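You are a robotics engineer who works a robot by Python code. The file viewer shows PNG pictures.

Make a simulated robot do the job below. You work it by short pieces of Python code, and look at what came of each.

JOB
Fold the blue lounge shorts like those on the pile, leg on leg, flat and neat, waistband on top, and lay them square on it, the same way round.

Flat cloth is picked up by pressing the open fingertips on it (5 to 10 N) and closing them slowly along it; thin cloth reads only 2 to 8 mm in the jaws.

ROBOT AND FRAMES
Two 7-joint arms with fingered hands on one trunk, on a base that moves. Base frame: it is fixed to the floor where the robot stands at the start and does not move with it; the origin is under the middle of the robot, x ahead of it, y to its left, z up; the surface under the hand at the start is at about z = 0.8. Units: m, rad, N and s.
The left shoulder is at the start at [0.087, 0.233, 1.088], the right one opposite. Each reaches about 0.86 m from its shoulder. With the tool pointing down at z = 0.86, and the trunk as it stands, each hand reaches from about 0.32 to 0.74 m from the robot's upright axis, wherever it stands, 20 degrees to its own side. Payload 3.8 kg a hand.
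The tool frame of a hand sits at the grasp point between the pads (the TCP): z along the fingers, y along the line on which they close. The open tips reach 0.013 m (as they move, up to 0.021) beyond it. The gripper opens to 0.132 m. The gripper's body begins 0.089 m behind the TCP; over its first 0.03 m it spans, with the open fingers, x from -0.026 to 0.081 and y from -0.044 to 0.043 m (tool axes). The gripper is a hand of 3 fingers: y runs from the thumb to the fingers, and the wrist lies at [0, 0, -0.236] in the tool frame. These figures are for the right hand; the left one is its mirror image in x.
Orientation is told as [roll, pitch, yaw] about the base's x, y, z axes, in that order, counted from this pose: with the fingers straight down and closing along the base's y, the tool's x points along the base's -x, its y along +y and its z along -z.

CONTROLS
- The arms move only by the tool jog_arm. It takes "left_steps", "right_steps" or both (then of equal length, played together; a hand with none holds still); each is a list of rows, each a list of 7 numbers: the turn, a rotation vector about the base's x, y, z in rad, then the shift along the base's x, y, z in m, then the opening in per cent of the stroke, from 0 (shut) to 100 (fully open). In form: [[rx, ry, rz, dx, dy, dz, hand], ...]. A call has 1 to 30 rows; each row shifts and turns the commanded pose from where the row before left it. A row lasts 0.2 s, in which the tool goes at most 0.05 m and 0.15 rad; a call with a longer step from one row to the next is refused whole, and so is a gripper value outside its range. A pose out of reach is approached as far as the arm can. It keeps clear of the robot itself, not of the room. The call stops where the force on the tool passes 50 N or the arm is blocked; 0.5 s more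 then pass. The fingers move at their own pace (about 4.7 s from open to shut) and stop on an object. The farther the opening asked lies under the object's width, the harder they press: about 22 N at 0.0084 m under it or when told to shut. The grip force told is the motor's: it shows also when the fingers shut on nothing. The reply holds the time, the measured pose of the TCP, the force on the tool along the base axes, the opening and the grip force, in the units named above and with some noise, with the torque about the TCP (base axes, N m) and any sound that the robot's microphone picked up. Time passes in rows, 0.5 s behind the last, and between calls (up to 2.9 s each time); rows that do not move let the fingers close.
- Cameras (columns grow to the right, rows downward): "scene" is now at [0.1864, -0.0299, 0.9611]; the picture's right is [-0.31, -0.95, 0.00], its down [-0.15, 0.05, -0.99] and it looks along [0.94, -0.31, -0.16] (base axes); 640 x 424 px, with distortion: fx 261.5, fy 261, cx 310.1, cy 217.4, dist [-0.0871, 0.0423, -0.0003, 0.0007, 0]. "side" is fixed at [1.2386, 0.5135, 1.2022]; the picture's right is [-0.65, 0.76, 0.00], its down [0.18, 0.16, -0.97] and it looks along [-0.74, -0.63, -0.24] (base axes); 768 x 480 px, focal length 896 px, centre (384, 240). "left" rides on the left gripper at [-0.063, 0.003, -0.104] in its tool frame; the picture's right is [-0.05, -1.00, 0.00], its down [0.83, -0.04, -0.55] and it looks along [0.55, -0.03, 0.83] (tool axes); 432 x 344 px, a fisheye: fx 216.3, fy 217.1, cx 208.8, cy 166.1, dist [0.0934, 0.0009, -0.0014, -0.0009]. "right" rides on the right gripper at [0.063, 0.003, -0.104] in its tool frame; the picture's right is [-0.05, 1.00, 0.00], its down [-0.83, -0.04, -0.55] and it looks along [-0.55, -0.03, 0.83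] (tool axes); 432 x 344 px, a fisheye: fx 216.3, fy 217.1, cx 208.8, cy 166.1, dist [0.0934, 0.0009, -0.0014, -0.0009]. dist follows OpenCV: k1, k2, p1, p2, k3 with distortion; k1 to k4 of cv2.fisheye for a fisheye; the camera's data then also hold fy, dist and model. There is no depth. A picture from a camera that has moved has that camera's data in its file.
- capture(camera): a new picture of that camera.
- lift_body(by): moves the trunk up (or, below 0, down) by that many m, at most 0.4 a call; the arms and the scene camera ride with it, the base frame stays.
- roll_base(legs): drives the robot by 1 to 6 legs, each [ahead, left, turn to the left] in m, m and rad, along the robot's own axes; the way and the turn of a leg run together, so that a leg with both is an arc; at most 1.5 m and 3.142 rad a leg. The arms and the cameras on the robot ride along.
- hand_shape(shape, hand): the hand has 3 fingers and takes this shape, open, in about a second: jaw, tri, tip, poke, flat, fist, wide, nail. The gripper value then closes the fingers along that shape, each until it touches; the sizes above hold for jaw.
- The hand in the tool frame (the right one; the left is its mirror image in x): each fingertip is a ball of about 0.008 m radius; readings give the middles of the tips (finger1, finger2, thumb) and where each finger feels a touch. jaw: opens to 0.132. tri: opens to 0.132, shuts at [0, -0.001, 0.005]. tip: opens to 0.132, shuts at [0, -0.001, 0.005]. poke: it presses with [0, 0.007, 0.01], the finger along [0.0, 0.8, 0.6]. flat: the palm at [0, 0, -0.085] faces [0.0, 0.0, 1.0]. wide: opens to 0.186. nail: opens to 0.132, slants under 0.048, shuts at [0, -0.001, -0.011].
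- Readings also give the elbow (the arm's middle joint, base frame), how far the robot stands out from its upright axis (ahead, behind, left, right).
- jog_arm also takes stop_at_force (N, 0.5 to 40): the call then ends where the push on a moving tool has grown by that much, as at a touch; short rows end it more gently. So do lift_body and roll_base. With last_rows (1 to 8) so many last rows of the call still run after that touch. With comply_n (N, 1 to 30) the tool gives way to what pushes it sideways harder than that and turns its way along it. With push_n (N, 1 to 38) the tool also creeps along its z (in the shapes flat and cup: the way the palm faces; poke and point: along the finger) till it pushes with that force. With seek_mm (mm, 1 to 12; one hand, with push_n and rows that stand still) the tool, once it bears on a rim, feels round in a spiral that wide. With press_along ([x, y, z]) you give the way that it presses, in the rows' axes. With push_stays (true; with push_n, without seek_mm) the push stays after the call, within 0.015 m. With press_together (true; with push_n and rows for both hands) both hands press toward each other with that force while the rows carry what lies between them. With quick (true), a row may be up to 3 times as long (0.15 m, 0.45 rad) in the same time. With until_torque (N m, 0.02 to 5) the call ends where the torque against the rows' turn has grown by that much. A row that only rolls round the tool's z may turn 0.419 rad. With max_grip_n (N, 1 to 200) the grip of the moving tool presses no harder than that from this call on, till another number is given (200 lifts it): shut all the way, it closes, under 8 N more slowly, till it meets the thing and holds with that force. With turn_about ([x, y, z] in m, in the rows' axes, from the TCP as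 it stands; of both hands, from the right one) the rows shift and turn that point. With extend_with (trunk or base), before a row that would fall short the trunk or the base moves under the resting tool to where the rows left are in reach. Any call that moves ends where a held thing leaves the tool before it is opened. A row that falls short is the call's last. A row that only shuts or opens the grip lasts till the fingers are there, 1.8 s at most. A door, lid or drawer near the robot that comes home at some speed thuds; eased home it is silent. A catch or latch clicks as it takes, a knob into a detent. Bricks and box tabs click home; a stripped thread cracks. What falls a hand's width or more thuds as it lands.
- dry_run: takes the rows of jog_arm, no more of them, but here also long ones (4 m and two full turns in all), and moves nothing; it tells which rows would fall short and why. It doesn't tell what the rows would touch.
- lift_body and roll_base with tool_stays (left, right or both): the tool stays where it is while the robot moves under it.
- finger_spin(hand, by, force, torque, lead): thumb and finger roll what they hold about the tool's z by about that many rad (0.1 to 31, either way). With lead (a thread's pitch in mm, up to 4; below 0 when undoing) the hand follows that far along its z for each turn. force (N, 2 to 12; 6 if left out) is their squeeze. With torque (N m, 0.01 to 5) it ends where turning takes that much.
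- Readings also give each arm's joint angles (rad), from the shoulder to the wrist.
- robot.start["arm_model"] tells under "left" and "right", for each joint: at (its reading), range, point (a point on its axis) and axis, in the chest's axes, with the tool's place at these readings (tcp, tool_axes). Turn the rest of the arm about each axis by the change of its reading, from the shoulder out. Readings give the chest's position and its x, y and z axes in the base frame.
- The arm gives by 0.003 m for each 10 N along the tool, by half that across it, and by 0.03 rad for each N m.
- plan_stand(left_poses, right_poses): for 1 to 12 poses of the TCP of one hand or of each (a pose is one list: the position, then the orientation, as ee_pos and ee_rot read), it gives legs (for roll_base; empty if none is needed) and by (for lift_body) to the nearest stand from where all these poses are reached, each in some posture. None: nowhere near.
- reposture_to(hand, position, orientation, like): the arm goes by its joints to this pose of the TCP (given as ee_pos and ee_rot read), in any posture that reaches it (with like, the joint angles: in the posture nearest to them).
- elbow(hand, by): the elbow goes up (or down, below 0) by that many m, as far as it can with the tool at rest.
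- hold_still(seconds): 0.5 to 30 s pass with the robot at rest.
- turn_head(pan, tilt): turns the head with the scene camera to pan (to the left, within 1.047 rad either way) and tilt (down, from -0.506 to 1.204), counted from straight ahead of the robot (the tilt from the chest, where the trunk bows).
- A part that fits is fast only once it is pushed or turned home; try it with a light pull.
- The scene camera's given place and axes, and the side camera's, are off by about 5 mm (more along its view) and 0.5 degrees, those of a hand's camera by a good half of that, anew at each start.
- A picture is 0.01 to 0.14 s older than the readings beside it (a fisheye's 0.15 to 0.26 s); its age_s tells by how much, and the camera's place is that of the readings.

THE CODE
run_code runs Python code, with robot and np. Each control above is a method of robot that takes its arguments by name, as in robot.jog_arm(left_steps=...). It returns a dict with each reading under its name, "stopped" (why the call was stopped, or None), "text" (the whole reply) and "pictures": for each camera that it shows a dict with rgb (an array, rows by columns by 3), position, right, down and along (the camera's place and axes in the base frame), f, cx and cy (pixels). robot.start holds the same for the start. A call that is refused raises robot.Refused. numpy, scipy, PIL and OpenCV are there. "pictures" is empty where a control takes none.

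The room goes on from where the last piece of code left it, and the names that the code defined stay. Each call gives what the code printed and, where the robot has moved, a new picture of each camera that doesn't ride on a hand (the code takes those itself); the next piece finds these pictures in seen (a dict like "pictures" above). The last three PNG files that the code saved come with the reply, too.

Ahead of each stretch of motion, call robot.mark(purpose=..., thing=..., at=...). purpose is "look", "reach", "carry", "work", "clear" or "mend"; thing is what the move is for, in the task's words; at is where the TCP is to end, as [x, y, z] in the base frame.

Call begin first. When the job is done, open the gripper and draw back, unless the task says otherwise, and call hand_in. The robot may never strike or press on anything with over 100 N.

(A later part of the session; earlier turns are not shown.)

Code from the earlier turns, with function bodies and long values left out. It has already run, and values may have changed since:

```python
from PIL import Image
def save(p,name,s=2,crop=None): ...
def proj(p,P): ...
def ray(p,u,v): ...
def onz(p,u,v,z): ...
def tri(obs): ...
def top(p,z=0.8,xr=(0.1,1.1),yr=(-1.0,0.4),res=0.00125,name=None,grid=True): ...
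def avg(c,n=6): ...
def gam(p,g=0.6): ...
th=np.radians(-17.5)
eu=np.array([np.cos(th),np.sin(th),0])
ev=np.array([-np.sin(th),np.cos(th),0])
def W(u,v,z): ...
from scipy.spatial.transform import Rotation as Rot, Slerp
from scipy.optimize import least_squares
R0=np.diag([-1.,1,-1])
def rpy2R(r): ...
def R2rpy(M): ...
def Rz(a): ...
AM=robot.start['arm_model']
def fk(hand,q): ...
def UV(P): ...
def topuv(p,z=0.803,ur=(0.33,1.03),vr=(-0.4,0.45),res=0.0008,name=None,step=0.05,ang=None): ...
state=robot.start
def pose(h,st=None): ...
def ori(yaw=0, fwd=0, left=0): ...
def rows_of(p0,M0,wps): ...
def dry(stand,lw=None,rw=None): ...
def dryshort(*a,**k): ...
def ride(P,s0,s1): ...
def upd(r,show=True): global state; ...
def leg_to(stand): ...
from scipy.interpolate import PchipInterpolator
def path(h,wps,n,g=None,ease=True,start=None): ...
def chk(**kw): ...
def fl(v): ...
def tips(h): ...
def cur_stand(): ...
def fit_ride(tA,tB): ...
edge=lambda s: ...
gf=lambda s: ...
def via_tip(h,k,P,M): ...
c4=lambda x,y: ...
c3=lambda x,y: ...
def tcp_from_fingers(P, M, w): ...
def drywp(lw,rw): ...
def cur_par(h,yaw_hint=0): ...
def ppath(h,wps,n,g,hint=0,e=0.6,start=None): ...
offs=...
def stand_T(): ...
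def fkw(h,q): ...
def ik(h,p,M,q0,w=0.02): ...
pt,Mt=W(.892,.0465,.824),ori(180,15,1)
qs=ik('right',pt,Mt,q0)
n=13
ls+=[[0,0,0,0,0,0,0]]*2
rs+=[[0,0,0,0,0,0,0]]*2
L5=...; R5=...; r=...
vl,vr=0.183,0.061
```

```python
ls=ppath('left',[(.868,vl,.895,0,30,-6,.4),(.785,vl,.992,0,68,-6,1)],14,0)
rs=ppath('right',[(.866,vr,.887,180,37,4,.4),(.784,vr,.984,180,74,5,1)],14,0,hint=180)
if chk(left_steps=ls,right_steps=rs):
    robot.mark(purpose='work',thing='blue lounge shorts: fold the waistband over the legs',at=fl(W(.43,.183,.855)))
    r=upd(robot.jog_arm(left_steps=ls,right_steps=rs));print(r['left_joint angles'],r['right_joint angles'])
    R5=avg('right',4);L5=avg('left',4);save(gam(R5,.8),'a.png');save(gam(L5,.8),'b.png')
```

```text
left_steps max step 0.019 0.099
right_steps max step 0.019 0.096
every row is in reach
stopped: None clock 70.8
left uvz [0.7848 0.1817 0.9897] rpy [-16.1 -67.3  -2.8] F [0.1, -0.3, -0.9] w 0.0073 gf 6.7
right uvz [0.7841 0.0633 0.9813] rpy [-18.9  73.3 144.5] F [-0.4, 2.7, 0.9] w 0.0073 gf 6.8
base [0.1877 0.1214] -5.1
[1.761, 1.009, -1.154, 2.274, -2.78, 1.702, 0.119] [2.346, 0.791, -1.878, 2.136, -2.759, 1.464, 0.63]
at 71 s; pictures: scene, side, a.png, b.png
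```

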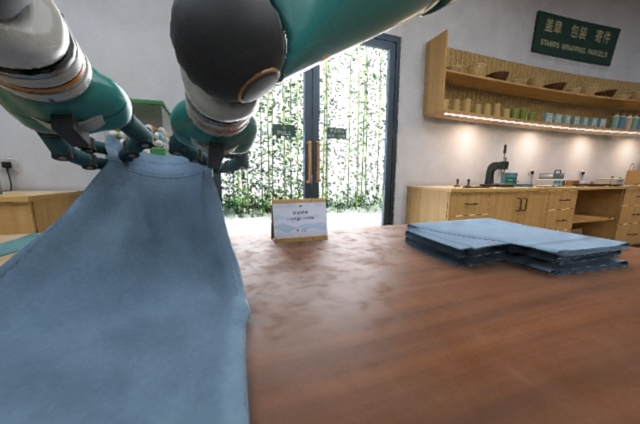

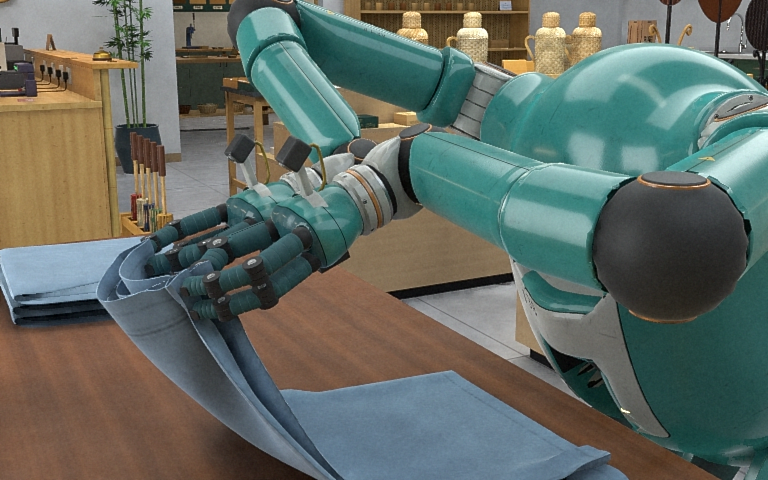

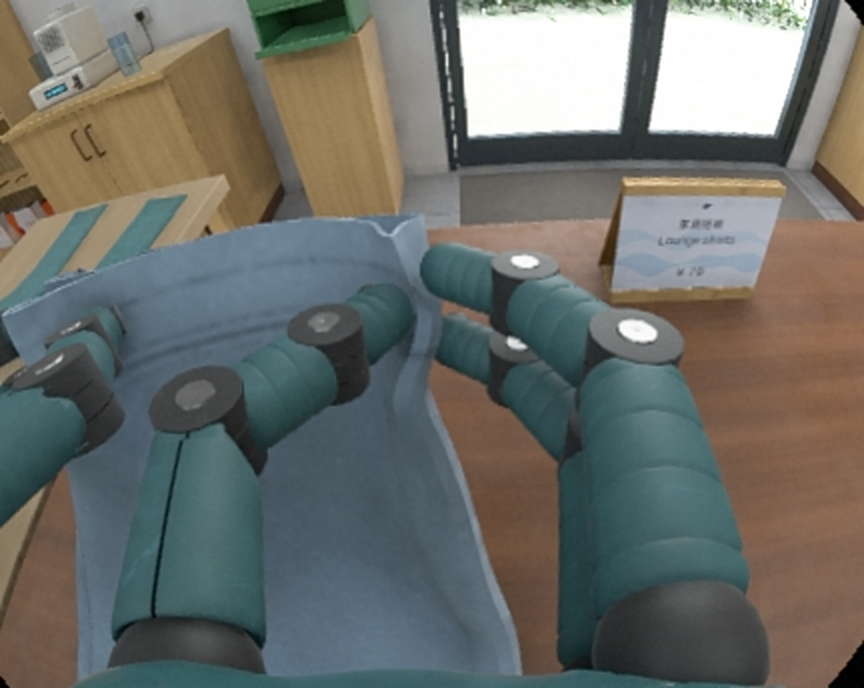

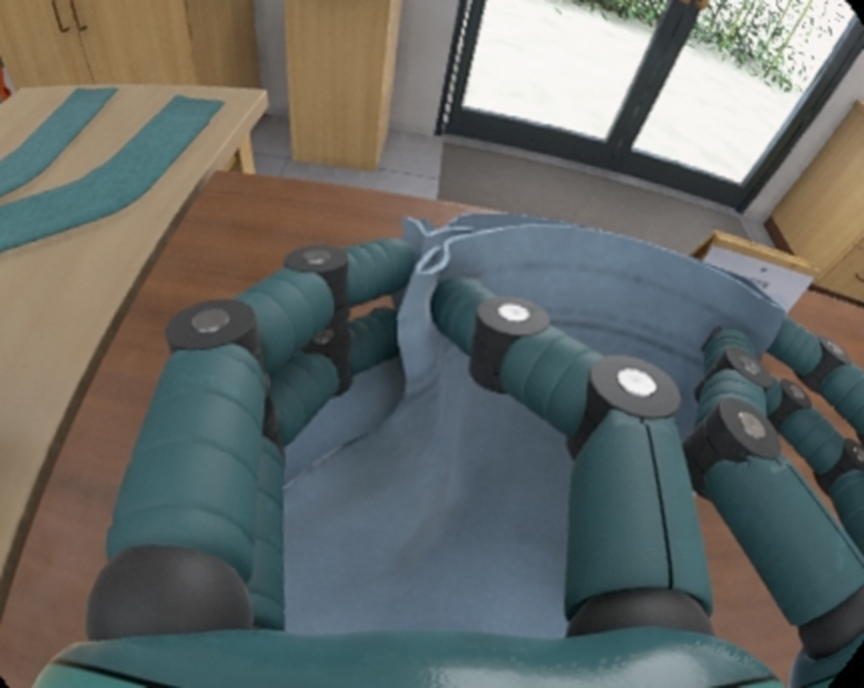

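```python
z=[[0,0,0,0,0,0,0]]
r=upd(robot.jog_arm(left_steps=z,right_steps=z,max_grip_n=20))
s=cur_stand();s3=(s[0]-0.275,s[1],s[2])
print(dryshort(s3,[(W(.47,vl,.94),ori(0,82,-6)),(W(.435,vl,.86),ori(0,88,-6))],[(W(.47,vr,.935),ori(180,86,5)),(W(.435,vr,.853),ori(180,92,5))]))
if min(r['left_grip_width'],r['right_grip_width'])>0.003:
    r=upd(robot.roll_base(legs=[leg_to(s3)]))
    R5=avg('right',4);L5=avg('left',4);save(gam(R5,.8),'a.png');save(gam(L5,.8),'b.png')
```

```text
stopped: None clock 71.6
left uvz [0.785  0.1817 0.9896] rpy [-15.9 -67.2  -3. ] F [0.1, -0.1, -0.9] w 0.0073 gf 9.2
right uvz [0.7842 0.0631 0.9808] rpy [-18.6  73.5 144.8] F [-0.6, 2.2, 0.6] w 0.0059 gf 8.9
base [0.1877 0.1214] -5.1
every row is in reach
stopped: None clock 73.9
left uvz [0.5041 0.1831 0.99  ] rpy [-16.6 -67.4  -2.2] F [0.9, 0.0, -0.6] w 0.0073 gf 9.3
right uvz [0.5032 0.0647 0.9809] rpy [-18.7  73.5 145. ] F [-0.6, 2.4, 0.3] w 0.0059 gf 9.5
base [-0.093   0.1222] -4.6
at 74 s; pictures: scene, side, a.png, b.png
```

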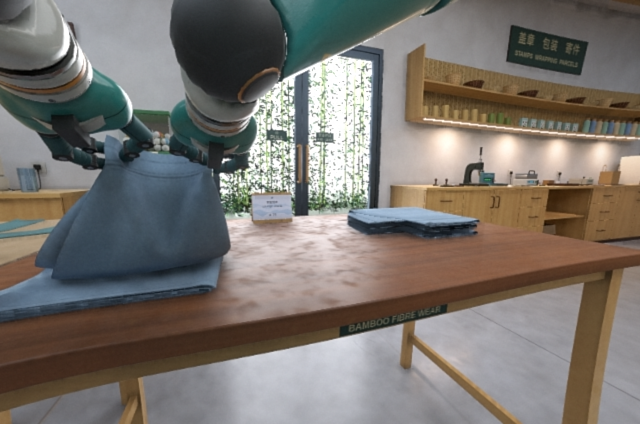

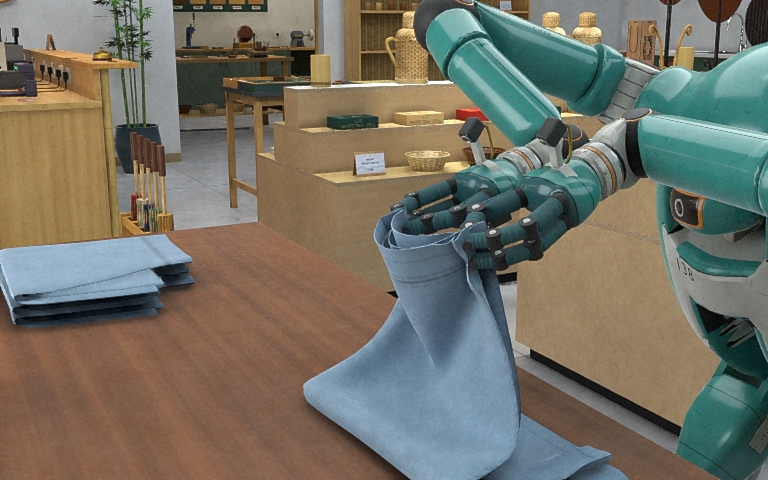

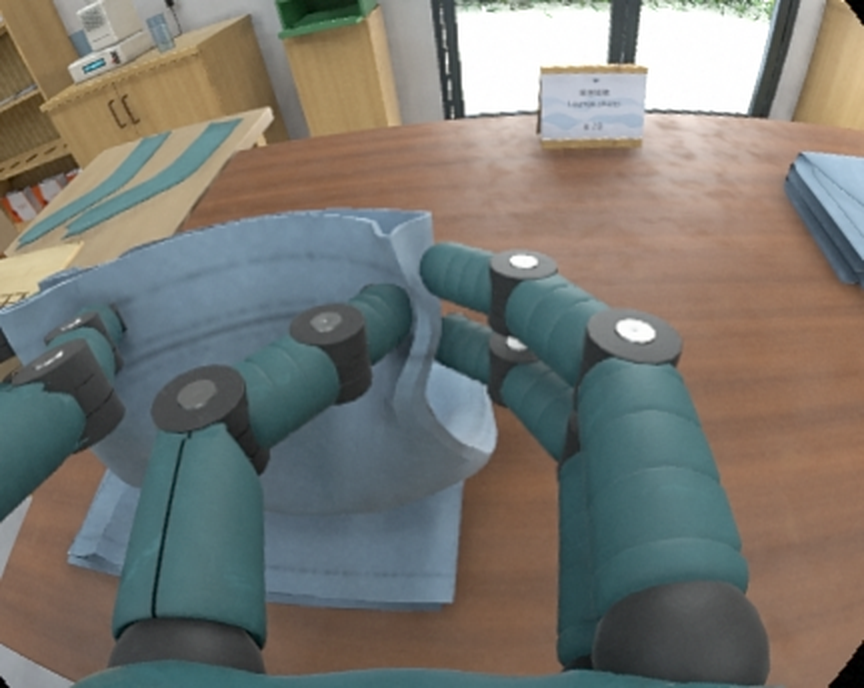

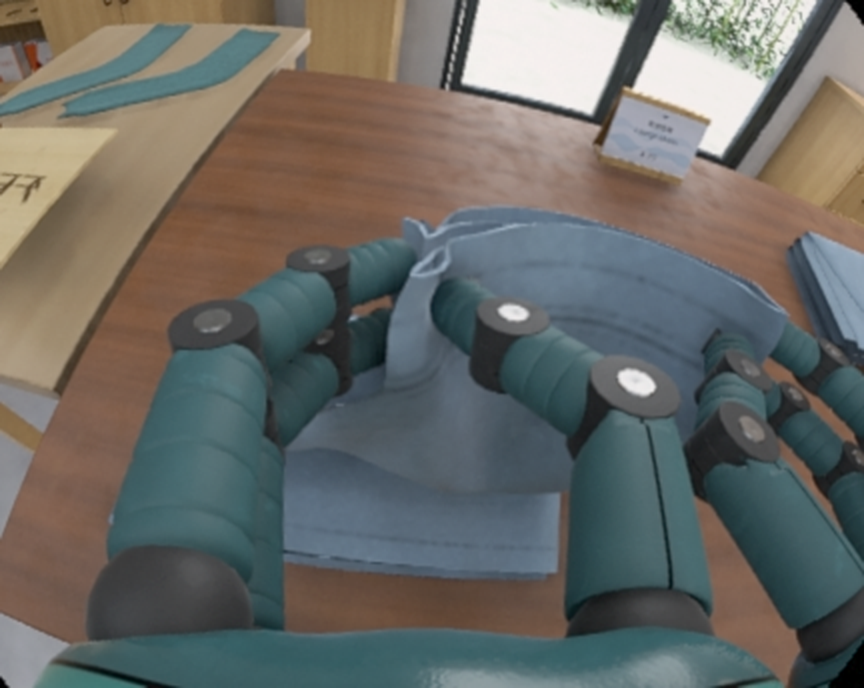

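```python
print('fold corner',UV(onz(seen['side'],304,388,0.815)))
def ori2(yaw,phi,al):
    M=Rz(th+np.radians(yaw))@R0
    M=Rot.from_rotvec(eu*np.radians(al)).as_matrix()@M
    return Rot.from_rotvec(-ev*np.radians(phi)).as_matrix()@M
def par2(h,hint):
    p,M=pose(h);o=least_squares(lambda x:Rot.from_matrix(ori2(*x)@M.T).as_rotvec(),hint);return np.r_[UV(p),o.x]
def ppath2(h,wps,n,g,hint,e=0.4):
    a=par2(h,hint);A=np.array([a]+[w[:6] for w in wps]);T=np.array([0]+[w[6] for w in wps],float)
    f=PchipInterpolator(T,A);s=np.arange(1,n+1)/n;t=(1-e)*s+e*(3*s*s-2*s**3)
    return rows_of(*pose(h),[(W(*f(ti)[:3]),ori2(*f(ti)[3:]),g(si) if callable(g) else g) for ti,si in zip(t,s)])
print(par2('left',[0,68,-6]),par2('right',[180,74,5]))
for ph,al in [(172,108),(155,100),(135,90),(120,70)]:
    ls=ppath2('left',[(.475,.186,.965,0,92,-al*.5,.35),(.44,.19,.915,0,(92+ph)/2,-al*.85,.68),(.412,.191,.85,0,ph,-al,1)],24,0,[0,68,-6])
    rs=ppath2('right',[(.475,.06,.958,180,95,al*.5,.35),(.44,.056,.908,180,(95+ph)/2,al*.85,.68),(.412,.055,.843,180,ph,al,1)],24,0,[180,74,5])
    print(ph,al);chk(left_steps=ls,right_steps=rs)
```

```text
fold corner [0.626  0.0502 0.815 ]
[ 0.5041  0.1831  0.99    5.8387 68.3531 -2.4097] [  0.5032   0.0647   0.9809 175.1054  74.3933   1.865 ]
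172 108
left_steps max step 0.01 0.155
right_steps max step 0.01 0.152
left hand would fall short: row 3, 4, 5, 6, 7, 8, 9, 10, 11, 12, 13, 14, 15, 16, 17, 18, 19, 20, 21 (row 3: joint 5 at its end (1 is at the shoulder); short by 0.004 m and 0.052 rad; another posture of the arm reaches the last pose; with extend_with the robot looks for a place from which the rows are in reach) | right hand would fall short: row 3, 4, 5, 6, 7, 8, 9, 10, 11, 12, 13, 14, 15, 16, 17, 18, 19, 20, 21, 22, 23, 24 (row 3: joint 3, 5 at its end (1 is at the shoulder); short by 0.004 m and 0.14 rad; another posture of the arm reaches the last pose; with extend_with the robot looks for a place from which the rows are in reach)
155 100
left_steps max step 0.01 0.133
right_steps max step 0.01 0.131
left hand would fall short: row 3, 4, 5, 6, 7, 8, 9, 10, 11, 12, 13, 14, 15, 16, 17, 18, 19, 20, 21, 22, 23, 24 (row 3: joint 5 at its end (1 is at the shoulder); short by 0.003 m and 0.087 rad; another posture of the arm reaches the last pose; with extend_with the robot looks for a place from which the rows are in reach) | right hand would fall short: row 3, 4, 5, 6, 7, 8, 9, 10, 11, 12, 13, 14, 15, 16, 17, 18, 19, 20, 21, 22, 24 (row 3: joint 3, 5 at its end (1 is at the shoulder); short by 0.003 m and 0.087 rad; another posture of the arm reaches the last pose; with extend_with the robot looks for a place from which the rows are in reach)
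135 90
left_steps max step 0.01 0.11
right_steps max step 0.01 0.108
left hand would fall short: row 3, 4, 5, 6, 7, 8, 9, 10, 11, 12, 13, 14, 15, 16, 17, 18, 19, 20, 21, 22, 23 (row 3: joint 5 at its end (1 is at the shoulder); short by 0.003 m and 0.087 rad; another posture of the arm reaches the last pose; with extend_with the robot looks for a place from which the rows are in reach) | right hand would fall short: row 3, 4, 5, 6, 7, 8, 9, 10, 11, 12, 13, 14, 15, 16, 17, 18, 19, 20, 21, 23 (row 3: joint 3, 5 at its end (1 is at the shoulder); short by 0.003 m and 0.105 rad; another posture of the arm reaches the last pose; with extend_with the robot looks for a place from which the rows are in reach)
120 70
left_steps max step 0.01 0.089
right_steps max step 0.01 0.086
left hand would fall short: row 3, 4, 5, 6, 7, 8, 9, 10, 11, 12, 13, 14, 15, 16, 17, 18, 19, 20, 21, 22, 24 (row 3: joint 5 at its end (1 is at the shoulder); short by 0.003 m and 0.07 rad; another posture of the arm reaches the last pose; with extend_with the robot looks for a place from which the rows are in reach) | right hand would fall short: row 4, 5, 6, 7, 8, 9, 10, 11, 12, 13, 14, 15, 16, 17, 18, 19, 20, 21, 23 (row 4: joint 3, 5 at its end (1 is at the shoulder); short by 0.003 m and 0.07 rad; another posture of the arm reaches the last pose; with extend_with the robot looks for a place from which the rows are in reach)
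at 74 s; pictures: scene, side
```

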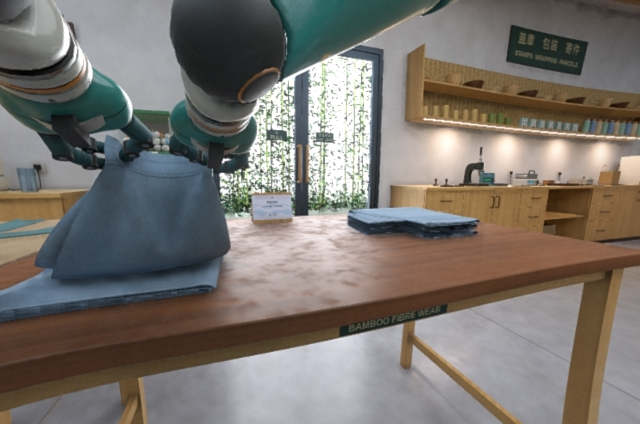

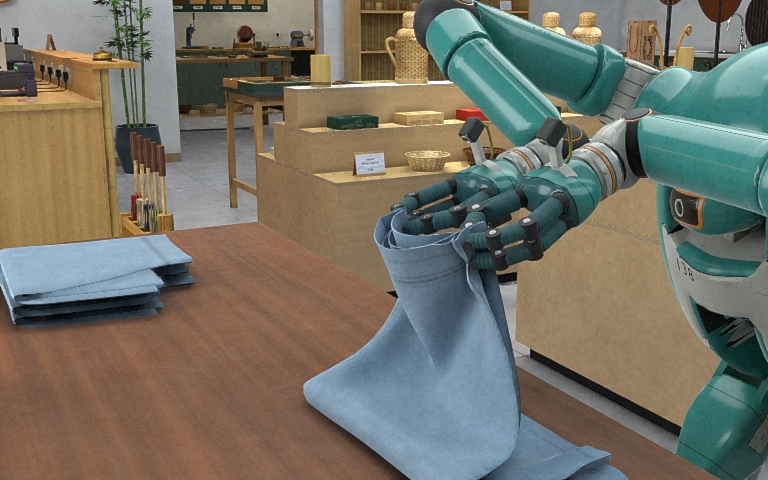

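```python
for h,hint in (('left',[0,68,-6]),('right',[180,74,5])):
    q=np.array(state[h+'_joint angles']);p,T,pts=fkw(h,q)
    fa=pts[5]-pts[3];print(h,q,'elbow',UV(pts[3]),'wrist',UV(pts[5]),'forearm dir',UV(fa/np.linalg.norm(fa)))
    sg=-1 if h=='left' else 1; v=.191 if h=='left' else .055; yw=0 if h=='left' else 180
    for ph,al in [(172,108),(140,90),(110,60),(95,30)]:
        sols=[]
        for k in range(25):
            rg=np.array(AM[h]['range']);q0=q.copy();q0[4:]=rg[4:,0]+np.random.rand(3)*(rg[4:,1]-rg[4:,0])
            pt,Mt=W(.412,v,.85),ori2(yw,ph,sg*al)
            s=ik(h,pt,Mt,q0,w=0.003);pp,T,_=fkw(h,s)
            if np.linalg.norm(pp-pt)<1e-3 and np.linalg.norm(T-Mt)<0.01 and not any(np.abs(s-x).max()<0.8 for x in sols): sols.append(s)
        print('  ',ph,al);[print('      ',s.round(2)) for s in sols]
```

```text
left [ 1.759  1.009 -1.154  2.274 -2.784  1.7    0.122] elbow [0.3044 0.491  1.0643] wrist [0.2846 0.1928 1.077 ] forearm dir [-0.066  -0.9969  0.0423]
   172 108
       [ 0.84  0.95 -0.31  1.73  2.1  -1.08 -1.04]
       [ 2.26  1.14 -2.57  1.73 -2.3  -0.95 -2.48]
       [ 1.74  1.37 -1.75  1.75  0.18  0.73  1.17]
   140 90
       [ 0.91  1.12 -0.72  1.63 -0.26  0.89  1.99]
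       [ 1.91  1.19 -2.25  1.64 -2.28 -1.13 -2.02]
       [ 1.76  1.25 -2.01  1.64  0.71  1.04  1.23]
       [ 1.3   1.28 -1.34  1.65 -2.86 -0.89 -1.58]
       [ 0.77  0.94 -0.41  1.63  2.52 -0.99 -0.9 ]
       [ 0.69  0.59 -0.    1.62 -1.08  1.27  2.52]
   110 60
       [ 1.2   1.31 -1.48  1.97 -1.91 -0.8  -2.05]
       [ 1.97  1.03 -2.57  1.95 -1.51 -1.44 -2.14]
       [ 1.63  1.26 -2.05  1.96  1.43  1.08  1.01]
       [ 1.    1.28 -1.22  1.96  1.11  0.68  1.17]
       [ 0.39  0.44 -0.01  1.93 -1.16  0.71  3.  ]
       [ 0.52  0.96 -0.48  1.94  0.05  0.37  2.03]
       [ 0.44  0.8  -0.31  1.94  2.65 -0.42 -0.64]
       [ 0.56  1.02 -0.56  1.95 -2.86 -0.39 -1.3 ]
   95 30
       [ 0.87  1.11 -1.15  2.28  2.1   0.98  0.24]
       [ 0.46  0.82 -0.62  2.26 -0.93 -0.57  3.  ]
       [ 0.23  0.28 -0.22  2.24 -2.86  0.29 -1.69]
       [ 1.21  1.16 -1.56  2.28 -1.04 -1.21 -2.75]
       [ 1.58  1.11 -2.    2.28  2.15  1.46  0.55]
       [ 0.27  0.45 -0.32  2.25  2.86  0.29 -1.03]
       [ 0.27  0.45 -0.32  2.25 -0.29 -0.29  2.12]
       [ 0.21  0.19 -0.16  2.24  0.54 -0.33  1.14]
right [ 2.344  0.789 -1.88   2.138 -2.763  1.468  0.63 ] elbow [ 0.2668 -0.201   1.1954] wrist [0.2757 0.057  1.0444] forearm dir [ 0.0297  0.8627 -0.5049]
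   172 108
       [ 1.1   0.84 -0.56  1.57 -1.    1.1   2.04]
       [ 1.82  1.12 -1.77  1.59  0.14  0.79  1.25]
       [ 1.92  1.1  -1.91  1.58 -2.86 -0.81 -2.  ]
       [ 1.54  1.11 -1.33  1.59  2.86 -0.81 -1.57]
   140 90
       [ 1.96  0.93 -2.26  1.47  0.88  1.17  1.21]
       [ 1.97  0.93 -2.28  1.47 -2.24 -1.18 -1.94]
       [ 1.37  1.04 -1.28  1.48  0.06  0.92  1.76]
   110 60
       [ 1.77  1.03 -2.12  1.84 -1.69 -1.07 -2.04]
       [ 1.73  1.05 -2.06  1.84  1.43  1.03  1.1 ]
       [ 0.72  0.81 -0.59  1.82 -0.31  0.41  2.37]
       [ 0.64  0.66 -0.4   1.82  2.37 -0.51 -0.4 ]
       [ 0.95  1.02 -0.97  1.83 -2.56 -0.45 -1.51]
   95 30
       [ 2.12  0.57 -2.57  2.15 -0.68 -1.79 -2.15]
       [ 0.42  0.37 -0.41  2.14  0.06 -0.29  1.75]
       [ 1.31  1.01 -1.56  2.17 -0.99 -1.07 -2.76]
       [ 0.69  0.77 -0.8   2.16 -0.87 -0.55  3.  ]
       [ 1.64  0.96 -1.95  2.17  2.2   1.32  0.56]
at 74 s; pictures: none, as the robot has not moved
```

```python
def ikw(h,p,M,q0,w):
    rg=np.array(AM[h]['range']);rg=rg+np.array([0.1,-0.1])
    def f(q):
        pp,T,_=fkw(h,q);return np.r_[(pp-p)*30,(Rot.from_matrix(T@M.T).as_rotvec()*3 if M is not None else []),w*(q-q0)]
    return least_squares(f,np.clip(q0,rg[:,0]+1e-3,rg[:,1]-1e-3),bounds=(rg[:,0],rg[:,1])).x
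def swing(h,ph,al,seed,curve,n,e=0.3,show=False,lead=1.0):
    sg=-1 if h=='left' else 1;yw=0 if h=='left' else 180
    q=np.array(state[h+'_joint angles']);p0,M0=pose(h)
    A=np.array([UV(p0)]+[c[:3] for c in curve]);f=PchipInterpolator([0]+[c[3] for c in curve],A)
    qe=ikw(h,W(*A[-1]),ori2(yw,ph,sg*al),np.array(seed),0.05)
    out=[];dM=M0@fkw(h,q)[1].T
    for s in np.arange(1,n+1)/n:
        t=(1-e)*s+e*(3*s*s-2*s**3)
        qi=q+(qe-q)*t
        qi[5]=q[5]+(qe[5]-q[5])*t**lead
        qi=ikw(h,W(*f(t)),None,qi,np.array([.3,.3,1,.3,3,3,3]))
        T=fkw(h,qi)[1];out.append((W(*f(t)),T,0))
        if show and round(s*n)%3==0: print('  ',qi.round(2),'x',UV(T[:,0]).round(2),'y',UV(T[:,1]).round(2),'z',UV(T[:,2]).round(2))
    return rows_of(p0,M0,out)
cl=[(.475,.186,.965,.35),(.44,.19,.915,.68),(.412,.191,.85,1)];cr=[(.475,.06,.958,.35),(.44,.056,.908,.68),(.412,.055,.843,1)]
for ph,al,sl,sr in [(172,105,[2.1,1.2,-2.3,1.73,-2.5,-0.9,-2.3],[2.0,1.05,-2.1,1.58,-2.6,-0.85,-2.15]),(150,95,[1.9,1.2,-2.1,1.66,-2.5,-1,-2],[1.9,1,-2.1,1.5,-2.5,-1,-1.9])]:
    ls=swing('left',ph,al,sl,cl,27,show=True);rs=swing('right',ph,al,sr,cr,27,show=True)
    print(ph,al);chk(left_steps=ls,right_steps=rs)
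```

```text
[ 1.81  1.15 -1.25  2.34 -2.76  1.47 -0.1 ] x [-0.34  0.19 -0.92] y [0.23 0.97 0.11] z [ 0.91 -0.18 -0.37]
   [ 1.88  1.29 -1.37  2.37 -2.73  1.2  -0.36] x [-0.23  0.47 -0.85] y [0.46 0.82 0.33] z [ 0.86 -0.32 -0.4 ]
   [ 1.96  1.42 -1.5   2.37 -2.69  0.9  -0.65] x [-0.04  0.67 -0.75] y [0.63 0.59 0.5 ] z [ 0.77 -0.45 -0.44]
   [ 2.03  1.51 -1.64  2.33 -2.65  0.58 -0.96] x [ 0.2   0.74 -0.64] y [0.73 0.32 0.61] z [ 0.66 -0.59 -0.47]
   [ 2.07  1.56 -1.79  2.26 -2.61  0.25 -1.28] x [ 0.45  0.7  -0.56] y [0.73 0.08 0.68] z [ 0.52 -0.71 -0.47]
   [ 2.09  1.54 -1.93  2.15 -2.58 -0.08 -1.59] x [ 0.67  0.56 -0.49] y [ 0.64 -0.11  0.76] z [ 0.37 -0.82 -0.43]
   [ 2.09  1.48 -2.07  2.02 -2.54 -0.38 -1.89] x [ 0.84  0.37 -0.39] y [ 0.49 -0.23  0.84] z [ 0.22 -0.9  -0.37]
   [ 2.09  1.37 -2.19  1.87 -2.51 -0.65 -2.15] x [ 0.95  0.17 -0.27] y [ 0.31 -0.27  0.91] z [ 0.08 -0.95 -0.31]
   [ 2.08  1.25 -2.29  1.73 -2.48 -0.88 -2.37] x [ 0.99 -0.   -0.14] y [ 0.13 -0.26  0.96] z [-0.04 -0.97 -0.26]
   [ 2.37  0.9  -1.9   2.19 -2.75  1.26  0.38] x [0.33 0.14 0.93] y [ 0.19 -0.98  0.08] z [ 0.92  0.15 -0.35]
   [ 2.39  1.01 -1.92  2.21 -2.74  1.01  0.08] x [0.31 0.38 0.87] y [ 0.41 -0.88  0.24] z [ 0.86  0.29 -0.43]
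   [ 2.39  1.12 -1.94  2.2  -2.72  0.74 -0.25] x [0.18 0.58 0.79] y [ 0.62 -0.69  0.37] z [ 0.76  0.43 -0.49]
   [ 2.36  1.2  -1.97  2.16 -2.7   0.44 -0.6 ] x [-0.05  0.7   0.71] y [ 0.77 -0.43  0.48] z [ 0.64  0.57 -0.52]
   [ 2.29  1.25 -1.99  2.09 -2.69  0.14 -0.96] x [-0.33  0.7   0.64] y [ 0.81 -0.15  0.57] z [ 0.5   0.7  -0.51]
   [ 2.22  1.25 -2.02  1.98 -2.67 -0.15 -1.32] x [-0.6   0.58  0.55] y [0.72 0.09 0.68] z [ 0.34  0.81 -0.47]
   [ 2.14  1.2  -2.05  1.85 -2.65 -0.43 -1.65] x [-0.81  0.38  0.44] y [0.55 0.24 0.8 ] z [ 0.2   0.89 -0.41]
   [ 2.06  1.12 -2.07  1.7  -2.64 -0.68 -1.95] x [-0.94  0.17  0.3 ] y [0.34 0.29 0.9 ] z [ 0.07  0.94 -0.33]
   [ 1.99  1.04 -2.09  1.55 -2.63 -0.88 -2.2 ] x [-0.99  0.    0.14] y [0.13 0.26 0.96] z [-0.04  0.97 -0.26]
172 105
left_steps max step 0.009 0.116
right_steps max step 0.009 0.109
every row is in reach
   [ 1.8   1.16 -1.23  2.34 -2.76  1.46 -0.07] x [-0.35  0.15 -0.92] y [0.23 0.97 0.07] z [ 0.91 -0.19 -0.37]
   [ 1.85  1.3  -1.33  2.37 -2.72  1.17 -0.3 ] x [-0.26  0.39 -0.88] y [0.45 0.86 0.25] z [ 0.85 -0.34 -0.4 ]
   [ 1.9   1.43 -1.44  2.36 -2.69  0.85 -0.55] x [-0.11  0.57 -0.82] y [0.64 0.67 0.38] z [ 0.76 -0.48 -0.44]
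   [ 1.94  1.53 -1.56  2.32 -2.65  0.51 -0.82] x [ 0.09  0.64 -0.76] y [0.77 0.44 0.47] z [ 0.64 -0.62 -0.45]
   [ 1.94  1.57 -1.68  2.23 -2.61  0.16 -1.09] x [ 0.3   0.61 -0.73] y [0.82 0.23 0.53] z [ 0.49 -0.76 -0.43]
   [ 1.93  1.55 -1.8   2.11 -2.57 -0.18 -1.36] x [ 0.5   0.49 -0.71] y [0.8  0.06 0.6 ] z [ 0.34 -0.87 -0.36]
   [ 1.91  1.48 -1.91  1.96 -2.53 -0.5  -1.62] x [ 0.66  0.33 -0.67] y [ 0.72 -0.05  0.69] z [ 0.19 -0.94 -0.27]
   [ 1.88  1.36 -2.01  1.8  -2.5  -0.78 -1.84] x [ 0.79  0.15 -0.6 ] y [ 0.62 -0.09  0.78] z [ 0.07 -0.98 -0.16]
   [ 1.85  1.24 -2.1   1.64 -2.47 -1.02 -2.03] x [ 0.87 -0.   -0.5 ] y [ 0.5  -0.09  0.86] z [-0.04 -1.   -0.08]
   [ 2.38  0.91 -1.89  2.19 -2.74  1.25  0.4 ] x [0.35 0.11 0.93] y [ 0.19 -0.98  0.05] z [ 0.92  0.16 -0.36]
   [ 2.39  1.03 -1.91  2.2  -2.71  0.98  0.13] x [0.35 0.32 0.88] y [ 0.4  -0.9   0.16] z [ 0.84  0.3  -0.44]
   [ 2.38  1.14 -1.93  2.19 -2.68  0.68 -0.17] x [0.26 0.5  0.83] y [ 0.62 -0.74  0.25] z [ 0.74  0.45 -0.5 ]
   [ 2.34  1.22 -1.95  2.13 -2.65  0.36 -0.49] x [0.08 0.6  0.8 ] y [ 0.79 -0.53  0.31] z [ 0.61  0.6  -0.52]
   [ 2.26  1.26 -1.98  2.05 -2.62  0.04 -0.82] x [-0.15  0.6   0.78] y [ 0.88 -0.28  0.38] z [ 0.45  0.74 -0.49]
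   [ 2.16  1.24 -2.    1.93 -2.58 -0.28 -1.14] x [-0.39  0.51  0.77] y [ 0.87 -0.07  0.49] z [ 0.3   0.86 -0.41]
   [ 2.06  1.18 -2.03  1.78 -2.55 -0.58 -1.44] x [-0.6   0.34  0.72] y [0.78 0.07 0.62] z [ 0.16  0.94 -0.3 ]
   [ 1.96  1.09 -2.05  1.62 -2.53 -0.84 -1.71] x [-0.76  0.15  0.63] y [0.65 0.11 0.76] z [ 0.05  0.98 -0.19]
   [ 1.88  0.99 -2.07  1.45 -2.5  -1.06 -1.94] x [-0.87  0.    0.5 ] y [0.5  0.09 0.86] z [-0.04  1.   -0.08]
150 95
left_steps max step 0.009 0.103
right_steps max step 0.009 0.097
every row is in reach
at 74 s; pictures: scene, side
```

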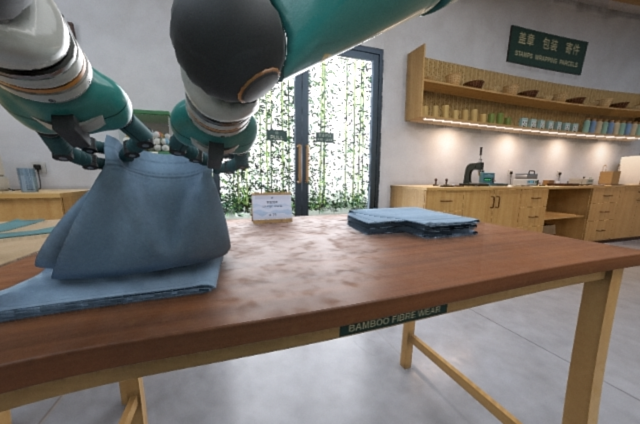

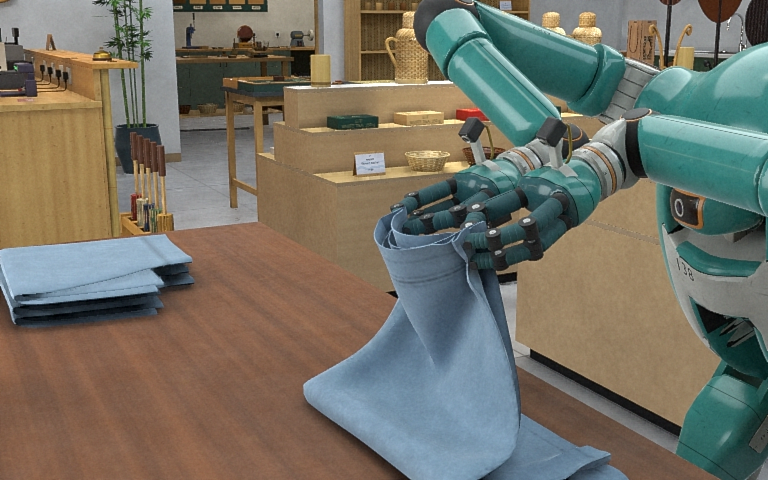

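```python
def swing2(h,ph,al,seed,curve,n,show=False,k7=1.6,e=0.2):
    sg=-1 if h=='left' else 1;yw=0 if h=='left' else 180
    q=np.array(state[h+'_joint angles']);p0,M0=pose(h)
    A=np.array([UV(p0)]+[c[:3] for c in curve]);f=PchipInterpolator([0]+[c[3] for c in curve],A)
    qe=ikw(h,W(*A[-1]),ori2(yw,ph,sg*al),np.array(seed),0.05)
    out=[]
    for s in np.arange(1,n+1)/n:
        t=(1-e)*s+e*(3*s*s-2*s**3)
        qi=q+(qe-q)*t
        qi[5]=q[5]+(qe[5]-q[5])*(1-(1-t)**1.5)
        qi[6]=q[6]+(qe[6]-q[6])*t**k7
        qi=ikw(h,W(*f(t)),None,qi,np.array([.3,.3,1,.3,3,3,3]))
        T=fkw(h,qi)[1];out.append((W(*f(t)),T,0))
        x=UV(T[:,0])*(1 if h=='left' else -1)
        if show and round(s*n)%3==0: print('  ',f(t).round(3),qi.round(2),'twist',round(np.degrees(np.arcsin(x[1]))),'phi',round(np.degrees(np.arctan2(-x[2],-x[0]))),'z',UV(T[:,2]).round(2))
    return rows_of(p0,M0,out)
cl=[(.585,.183,1.042,.2),(.625,.184,1.055,.36),(.53,.187,.955,.64),(.465,.19,.892,.83),(.416,.191,.856,1)]
cr=[(u,.247-v,z-.008,t) for u,v,z,t in cl]
ls=swing2('left',170,112,[2.1,1.2,-2.3,1.73,-2.5,-0.9,-2.3],cl,30,True);rs=swing2('right',170,112,[2.0,1.05,-2.1,1.58,-2.6,-0.85,-2.15],cr,30,True)
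chk(left_steps=ls,right_steps=rs)
```

```text
[0.543 0.183 1.018] [ 1.87  1.14 -1.25  2.2  -2.76  1.38  0.08] twist -2 phi 71 z [ 0.94 -0.16 -0.31]
   [0.579 0.183 1.039] [ 1.96  1.24 -1.37  2.09 -2.74  1.05 -0.03] twist 4 phi 74 z [ 0.91 -0.29 -0.28]
   [0.612 0.183 1.051] [ 2.05  1.29 -1.49  1.94 -2.72  0.71 -0.19] twist 12 phi 79 z [ 0.87 -0.42 -0.26]
   [0.623 0.184 1.053] [ 2.12  1.32 -1.62  1.82 -2.7   0.38 -0.4 ] twist 21 phi 87 z [ 0.79 -0.56 -0.26]
   [0.589 0.185 1.017] [ 2.15  1.38 -1.76  1.82 -2.67  0.07 -0.65] twist 28 phi 98 z [ 0.63 -0.71 -0.3 ]
   [0.541 0.187 0.967] [ 2.14  1.41 -1.9   1.83 -2.65 -0.21 -0.94] twist 30 phi 112 z [ 0.45 -0.83 -0.34]
   [0.503 0.188 0.928] [ 2.15  1.39 -2.03  1.79 -2.62 -0.45 -1.25] twist 27 phi 128 z [ 0.28 -0.89 -0.35]
   [0.468 0.19  0.895] [ 2.15  1.34 -2.16  1.76 -2.6  -0.63 -1.58] twist 19 phi 143 z [ 0.13 -0.93 -0.35]
   [0.44  0.191 0.872] [ 2.18  1.28 -2.28  1.73 -2.58 -0.76 -1.9 ] twist 9 phi 157 z [ 0.01 -0.94 -0.35]
   [0.416 0.191 0.856] [ 2.21  1.23 -2.38  1.73 -2.56 -0.83 -2.21] twist 0 phi 170 z [-0.07 -0.93 -0.37]
   [0.543 0.064 1.01 ] [ 2.4   0.88 -1.9   2.04 -2.76  1.18  0.58] twist 5 phi 72 z [ 0.95  0.14 -0.29]
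   [0.579 0.064 1.031] [ 2.44  0.94 -1.93  1.91 -2.75  0.87  0.46] twist 2 phi 71 z [ 0.92  0.26 -0.3 ]
   [0.612 0.064 1.043] [ 2.44  0.97 -1.96  1.75 -2.74  0.56  0.27] twist -6 phi 72 z [ 0.87  0.38 -0.32]
   [0.623 0.063 1.045] [ 2.43  0.99 -1.99  1.63 -2.73  0.25  0.03] twist -17 phi 77 z [ 0.78  0.52 -0.34]
   [0.589 0.062 1.009] [ 2.39  1.05 -2.02  1.63 -2.72 -0.03 -0.26] twist -27 phi 85 z [ 0.62  0.67 -0.4 ]
   [0.541 0.06  0.959] [ 2.32  1.08 -2.06  1.64 -2.72 -0.28 -0.59] twist -33 phi 100 z [ 0.43  0.79 -0.44]
   [0.503 0.059 0.92 ] [ 2.25  1.08 -2.09  1.61 -2.71 -0.5  -0.95] twist -31 phi 120 z [ 0.26  0.86 -0.44]
   [0.468 0.057 0.887] [ 2.18  1.05 -2.12  1.57 -2.7  -0.67 -1.33] twist -22 phi 139 z [ 0.11  0.9  -0.42]
   [0.44  0.056 0.864] [ 2.14  1.03 -2.15  1.55 -2.69 -0.79 -1.7 ] twist -10 phi 155 z [ 0.    0.92 -0.39]
   [0.416 0.056 0.848] [ 2.11  1.02 -2.18  1.56 -2.69 -0.85 -2.06] twist 0 phi 170 z [-0.07  0.93 -0.37]
left_steps max step 0.024 0.105
right_steps max step 0.024 0.114
every row is in reach
at 74 s; pictures: scene, side
```

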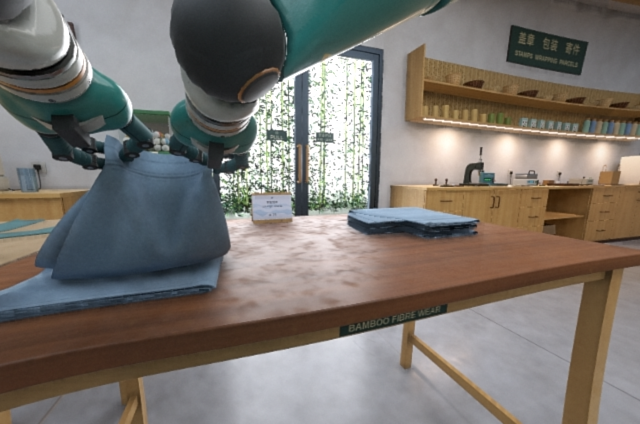

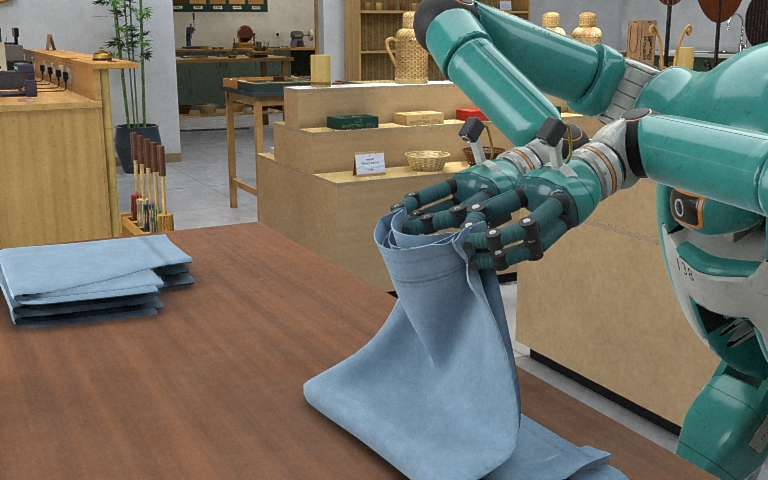

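```python
r=upd(robot.jog_arm(left_steps=ls[:11],right_steps=rs[:11],max_grip_n=20));print(r['left_joint angles'],r['right_joint angles'])
print([l for l in r['text'].split('\n') if 'reach' in l])
chk(left_steps=ls[11:],right_steps=rs[11:])
R5=avg('right',4);L5=avg('left',4);save(gam(R5,.8),'a.png');save(gam(L5,.8),'b.png')
```

```text
stopped: None clock 76.6
left uvz [0.625  0.1841 1.0553] rpy [ 37.7 -71.5 -88.8] F [0.6, -0.1, -0.5] w 0.0073 gf 9.4
right uvz [0.6254 0.0635 1.0463] rpy [  12.6   70.2 -154.2] F [0.1, 2.3, 1.1] w 0.0059 gf 9.4
base [-0.0935  0.1222] -4.6
[1.841, 1.279, -1.22, 1.843, -2.552, 0.565, -0.616] [2.382, 0.991, -1.897, 1.648, -2.655, 0.372, -0.017]
[]
left_steps max step 0.024 0.105
right_steps max step 0.024 0.114
every row is in reach
at 77 s; pictures: scene, side, a.png, b.png
```

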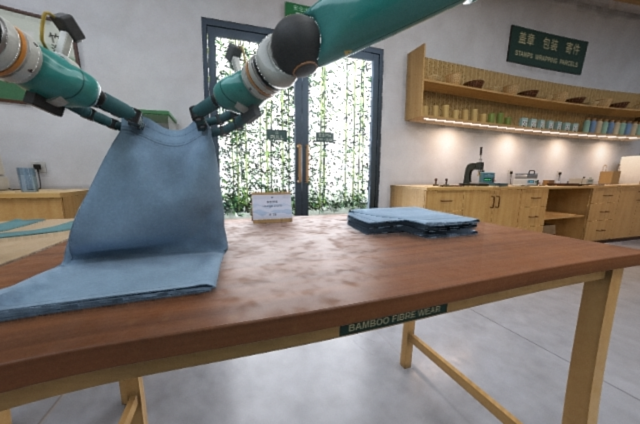

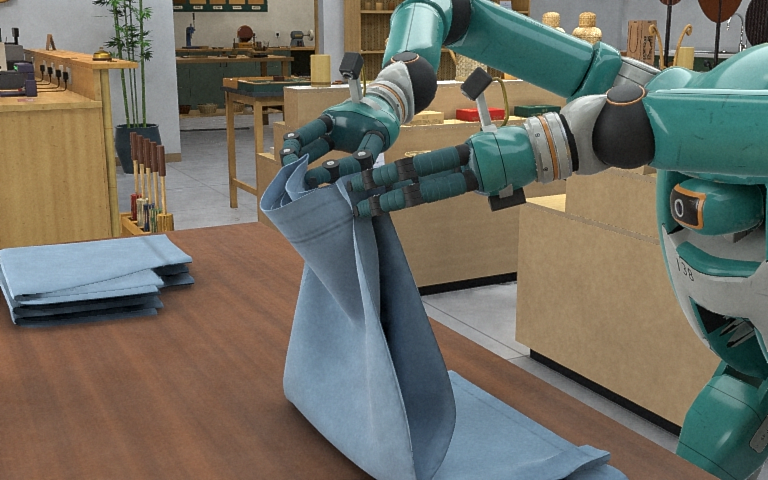

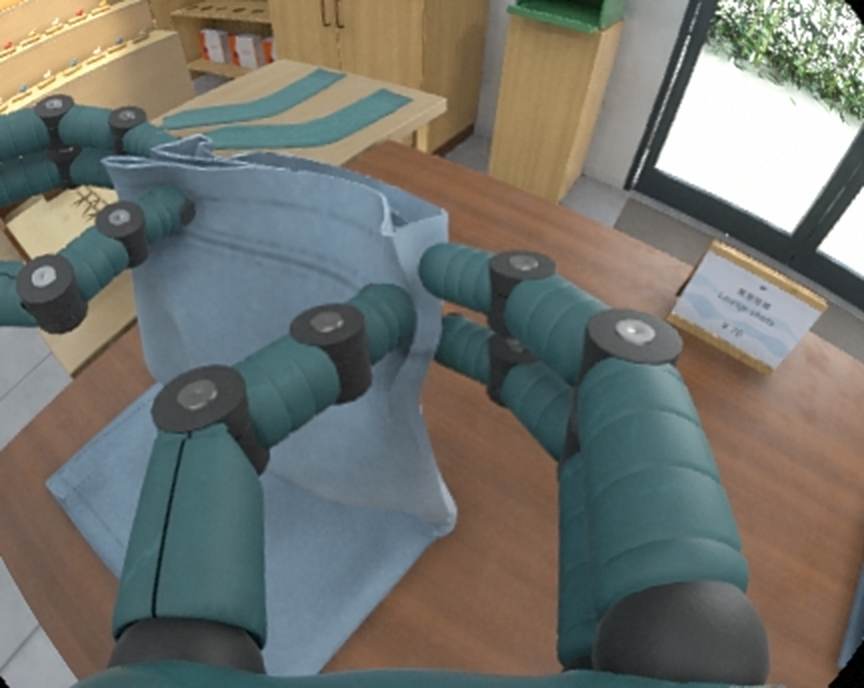

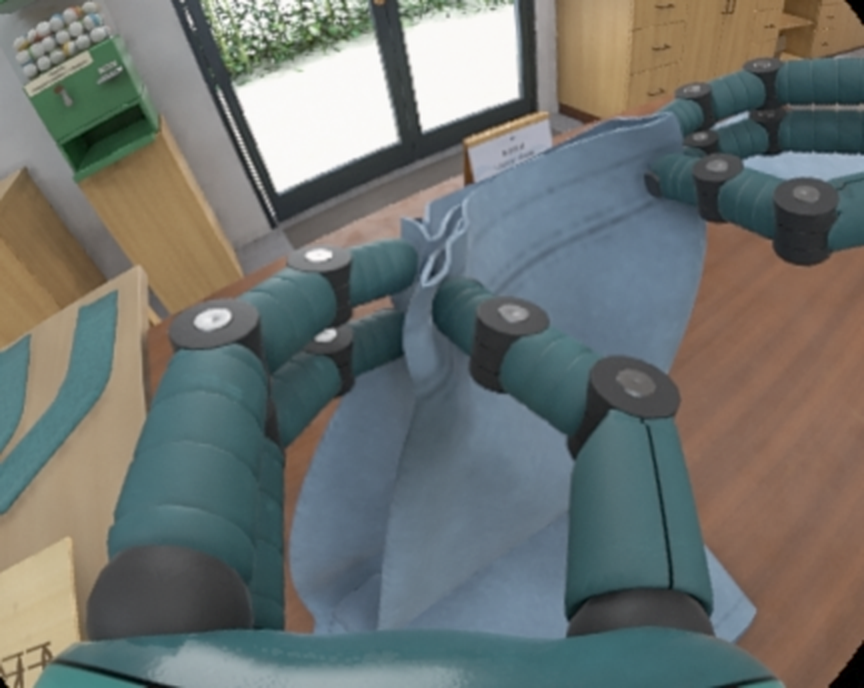

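```python
l2=[list(x) for x in ls[11:]];r2=[list(x) for x in rs[11:]]
for i in range(7):
    l2[i][3:6]=fl(np.array(l2[i][3:6])+ev*0.0055/7);r2[i][3:6]=fl(np.array(r2[i][3:6])-ev*0.006/7)
if chk(left_steps=l2,right_steps=r2):
    r=upd(robot.jog_arm(left_steps=l2,right_steps=r2));print(r['left_joint angles'],r['right_joint angles'])
    print([l for l in r['text'].split('\n') if 'reach' in l or 'touch' in l])
    R5=avg('right',4);L5=avg('left',4);save(gam(R5,.8),'a.png');save(gam(L5,.8),'b.png')
```

```text
left_steps max step 0.024 0.105
right_steps max step 0.024 0.114
every row is in reach
stopped: None clock 81.5
left uvz [0.416  0.1964 0.856 ] rpy [ 67.9 -10.2 162.6] F [0.7, -0.9, 0.2] w 0.004 gf 8.7
right uvz [0.4163 0.0507 0.8475] rpy [ 68.    9.8 -17.6] F [2.1, 1.7, 2.7] w 0.0059 gf 9.0
base [-0.0935  0.1222] -4.6
[2.054, 1.325, -2.131, 1.738, -2.793, -0.773, -2.032] [2.094, 1.031, -2.157, 1.557, -2.716, -0.85, -2.049]
[]
at 82 s; pictures: scene, side, a.png, b.png
```

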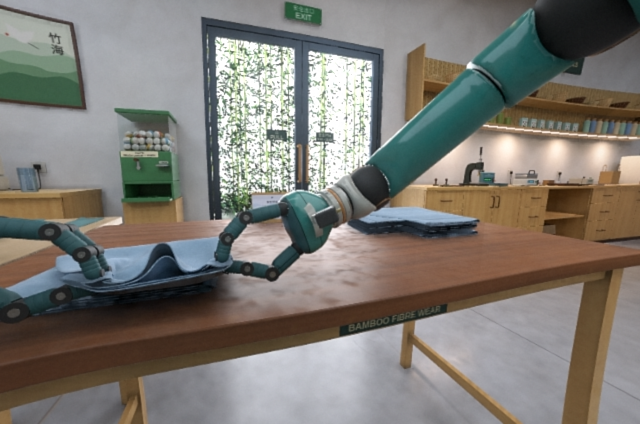

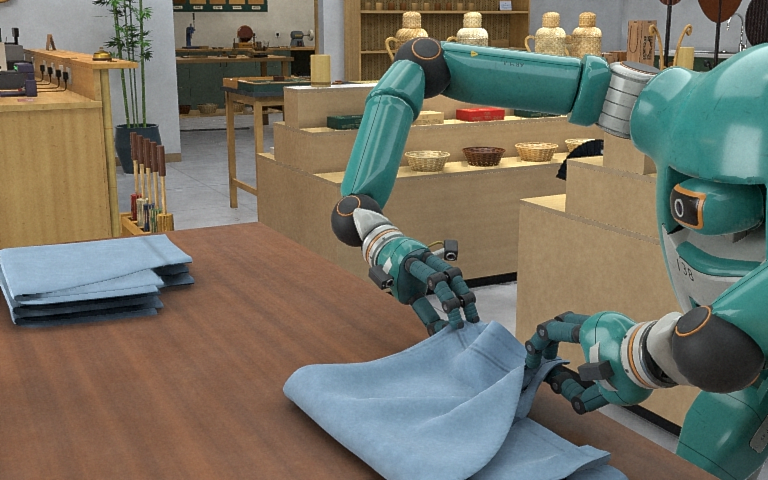

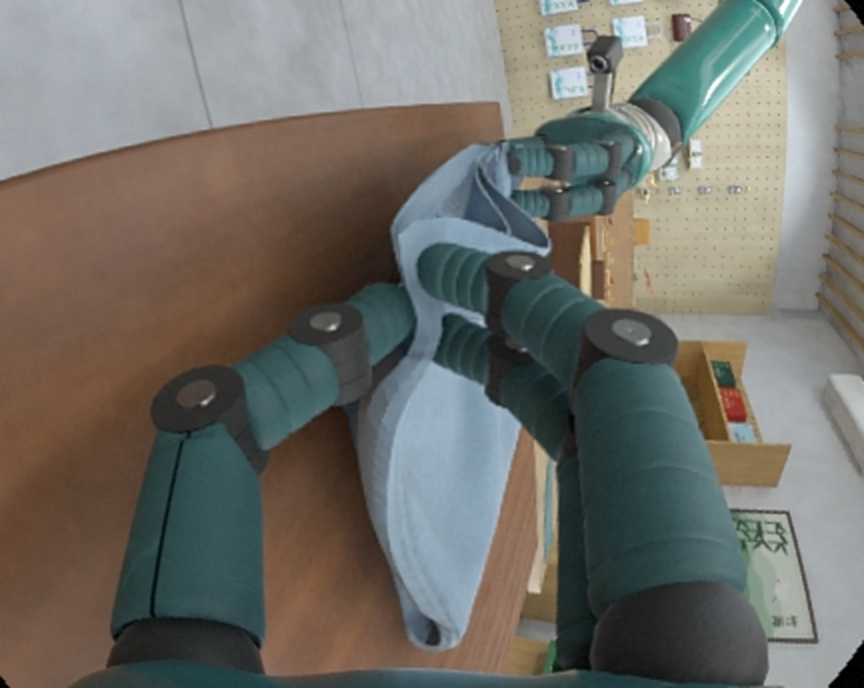

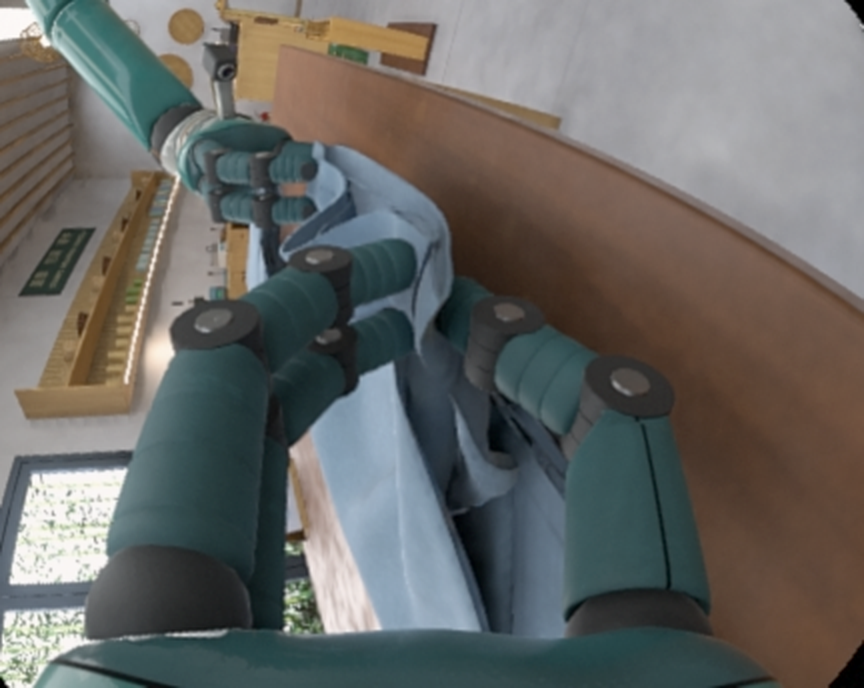

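```python
D5=avg('side');S5=avg('scene');L5=avg('left',8)
save(gam(D5,.75),'a.png',s=3.5,crop=(270,300,650,480))
save(gam(S5,.7),'b.png',s=5,crop=(0,220,260,340))
q=dict(L5);im=Image.fromarray(gam(L5,.6)['rgb']).crop((120,60,320,330)).rotate(-90,expand=True);im.resize((im.width*5,im.height*5),Image.LANCZOS).save('c.png')
```

```text
at 82 s; pictures: a.png, b.png, c.png
```

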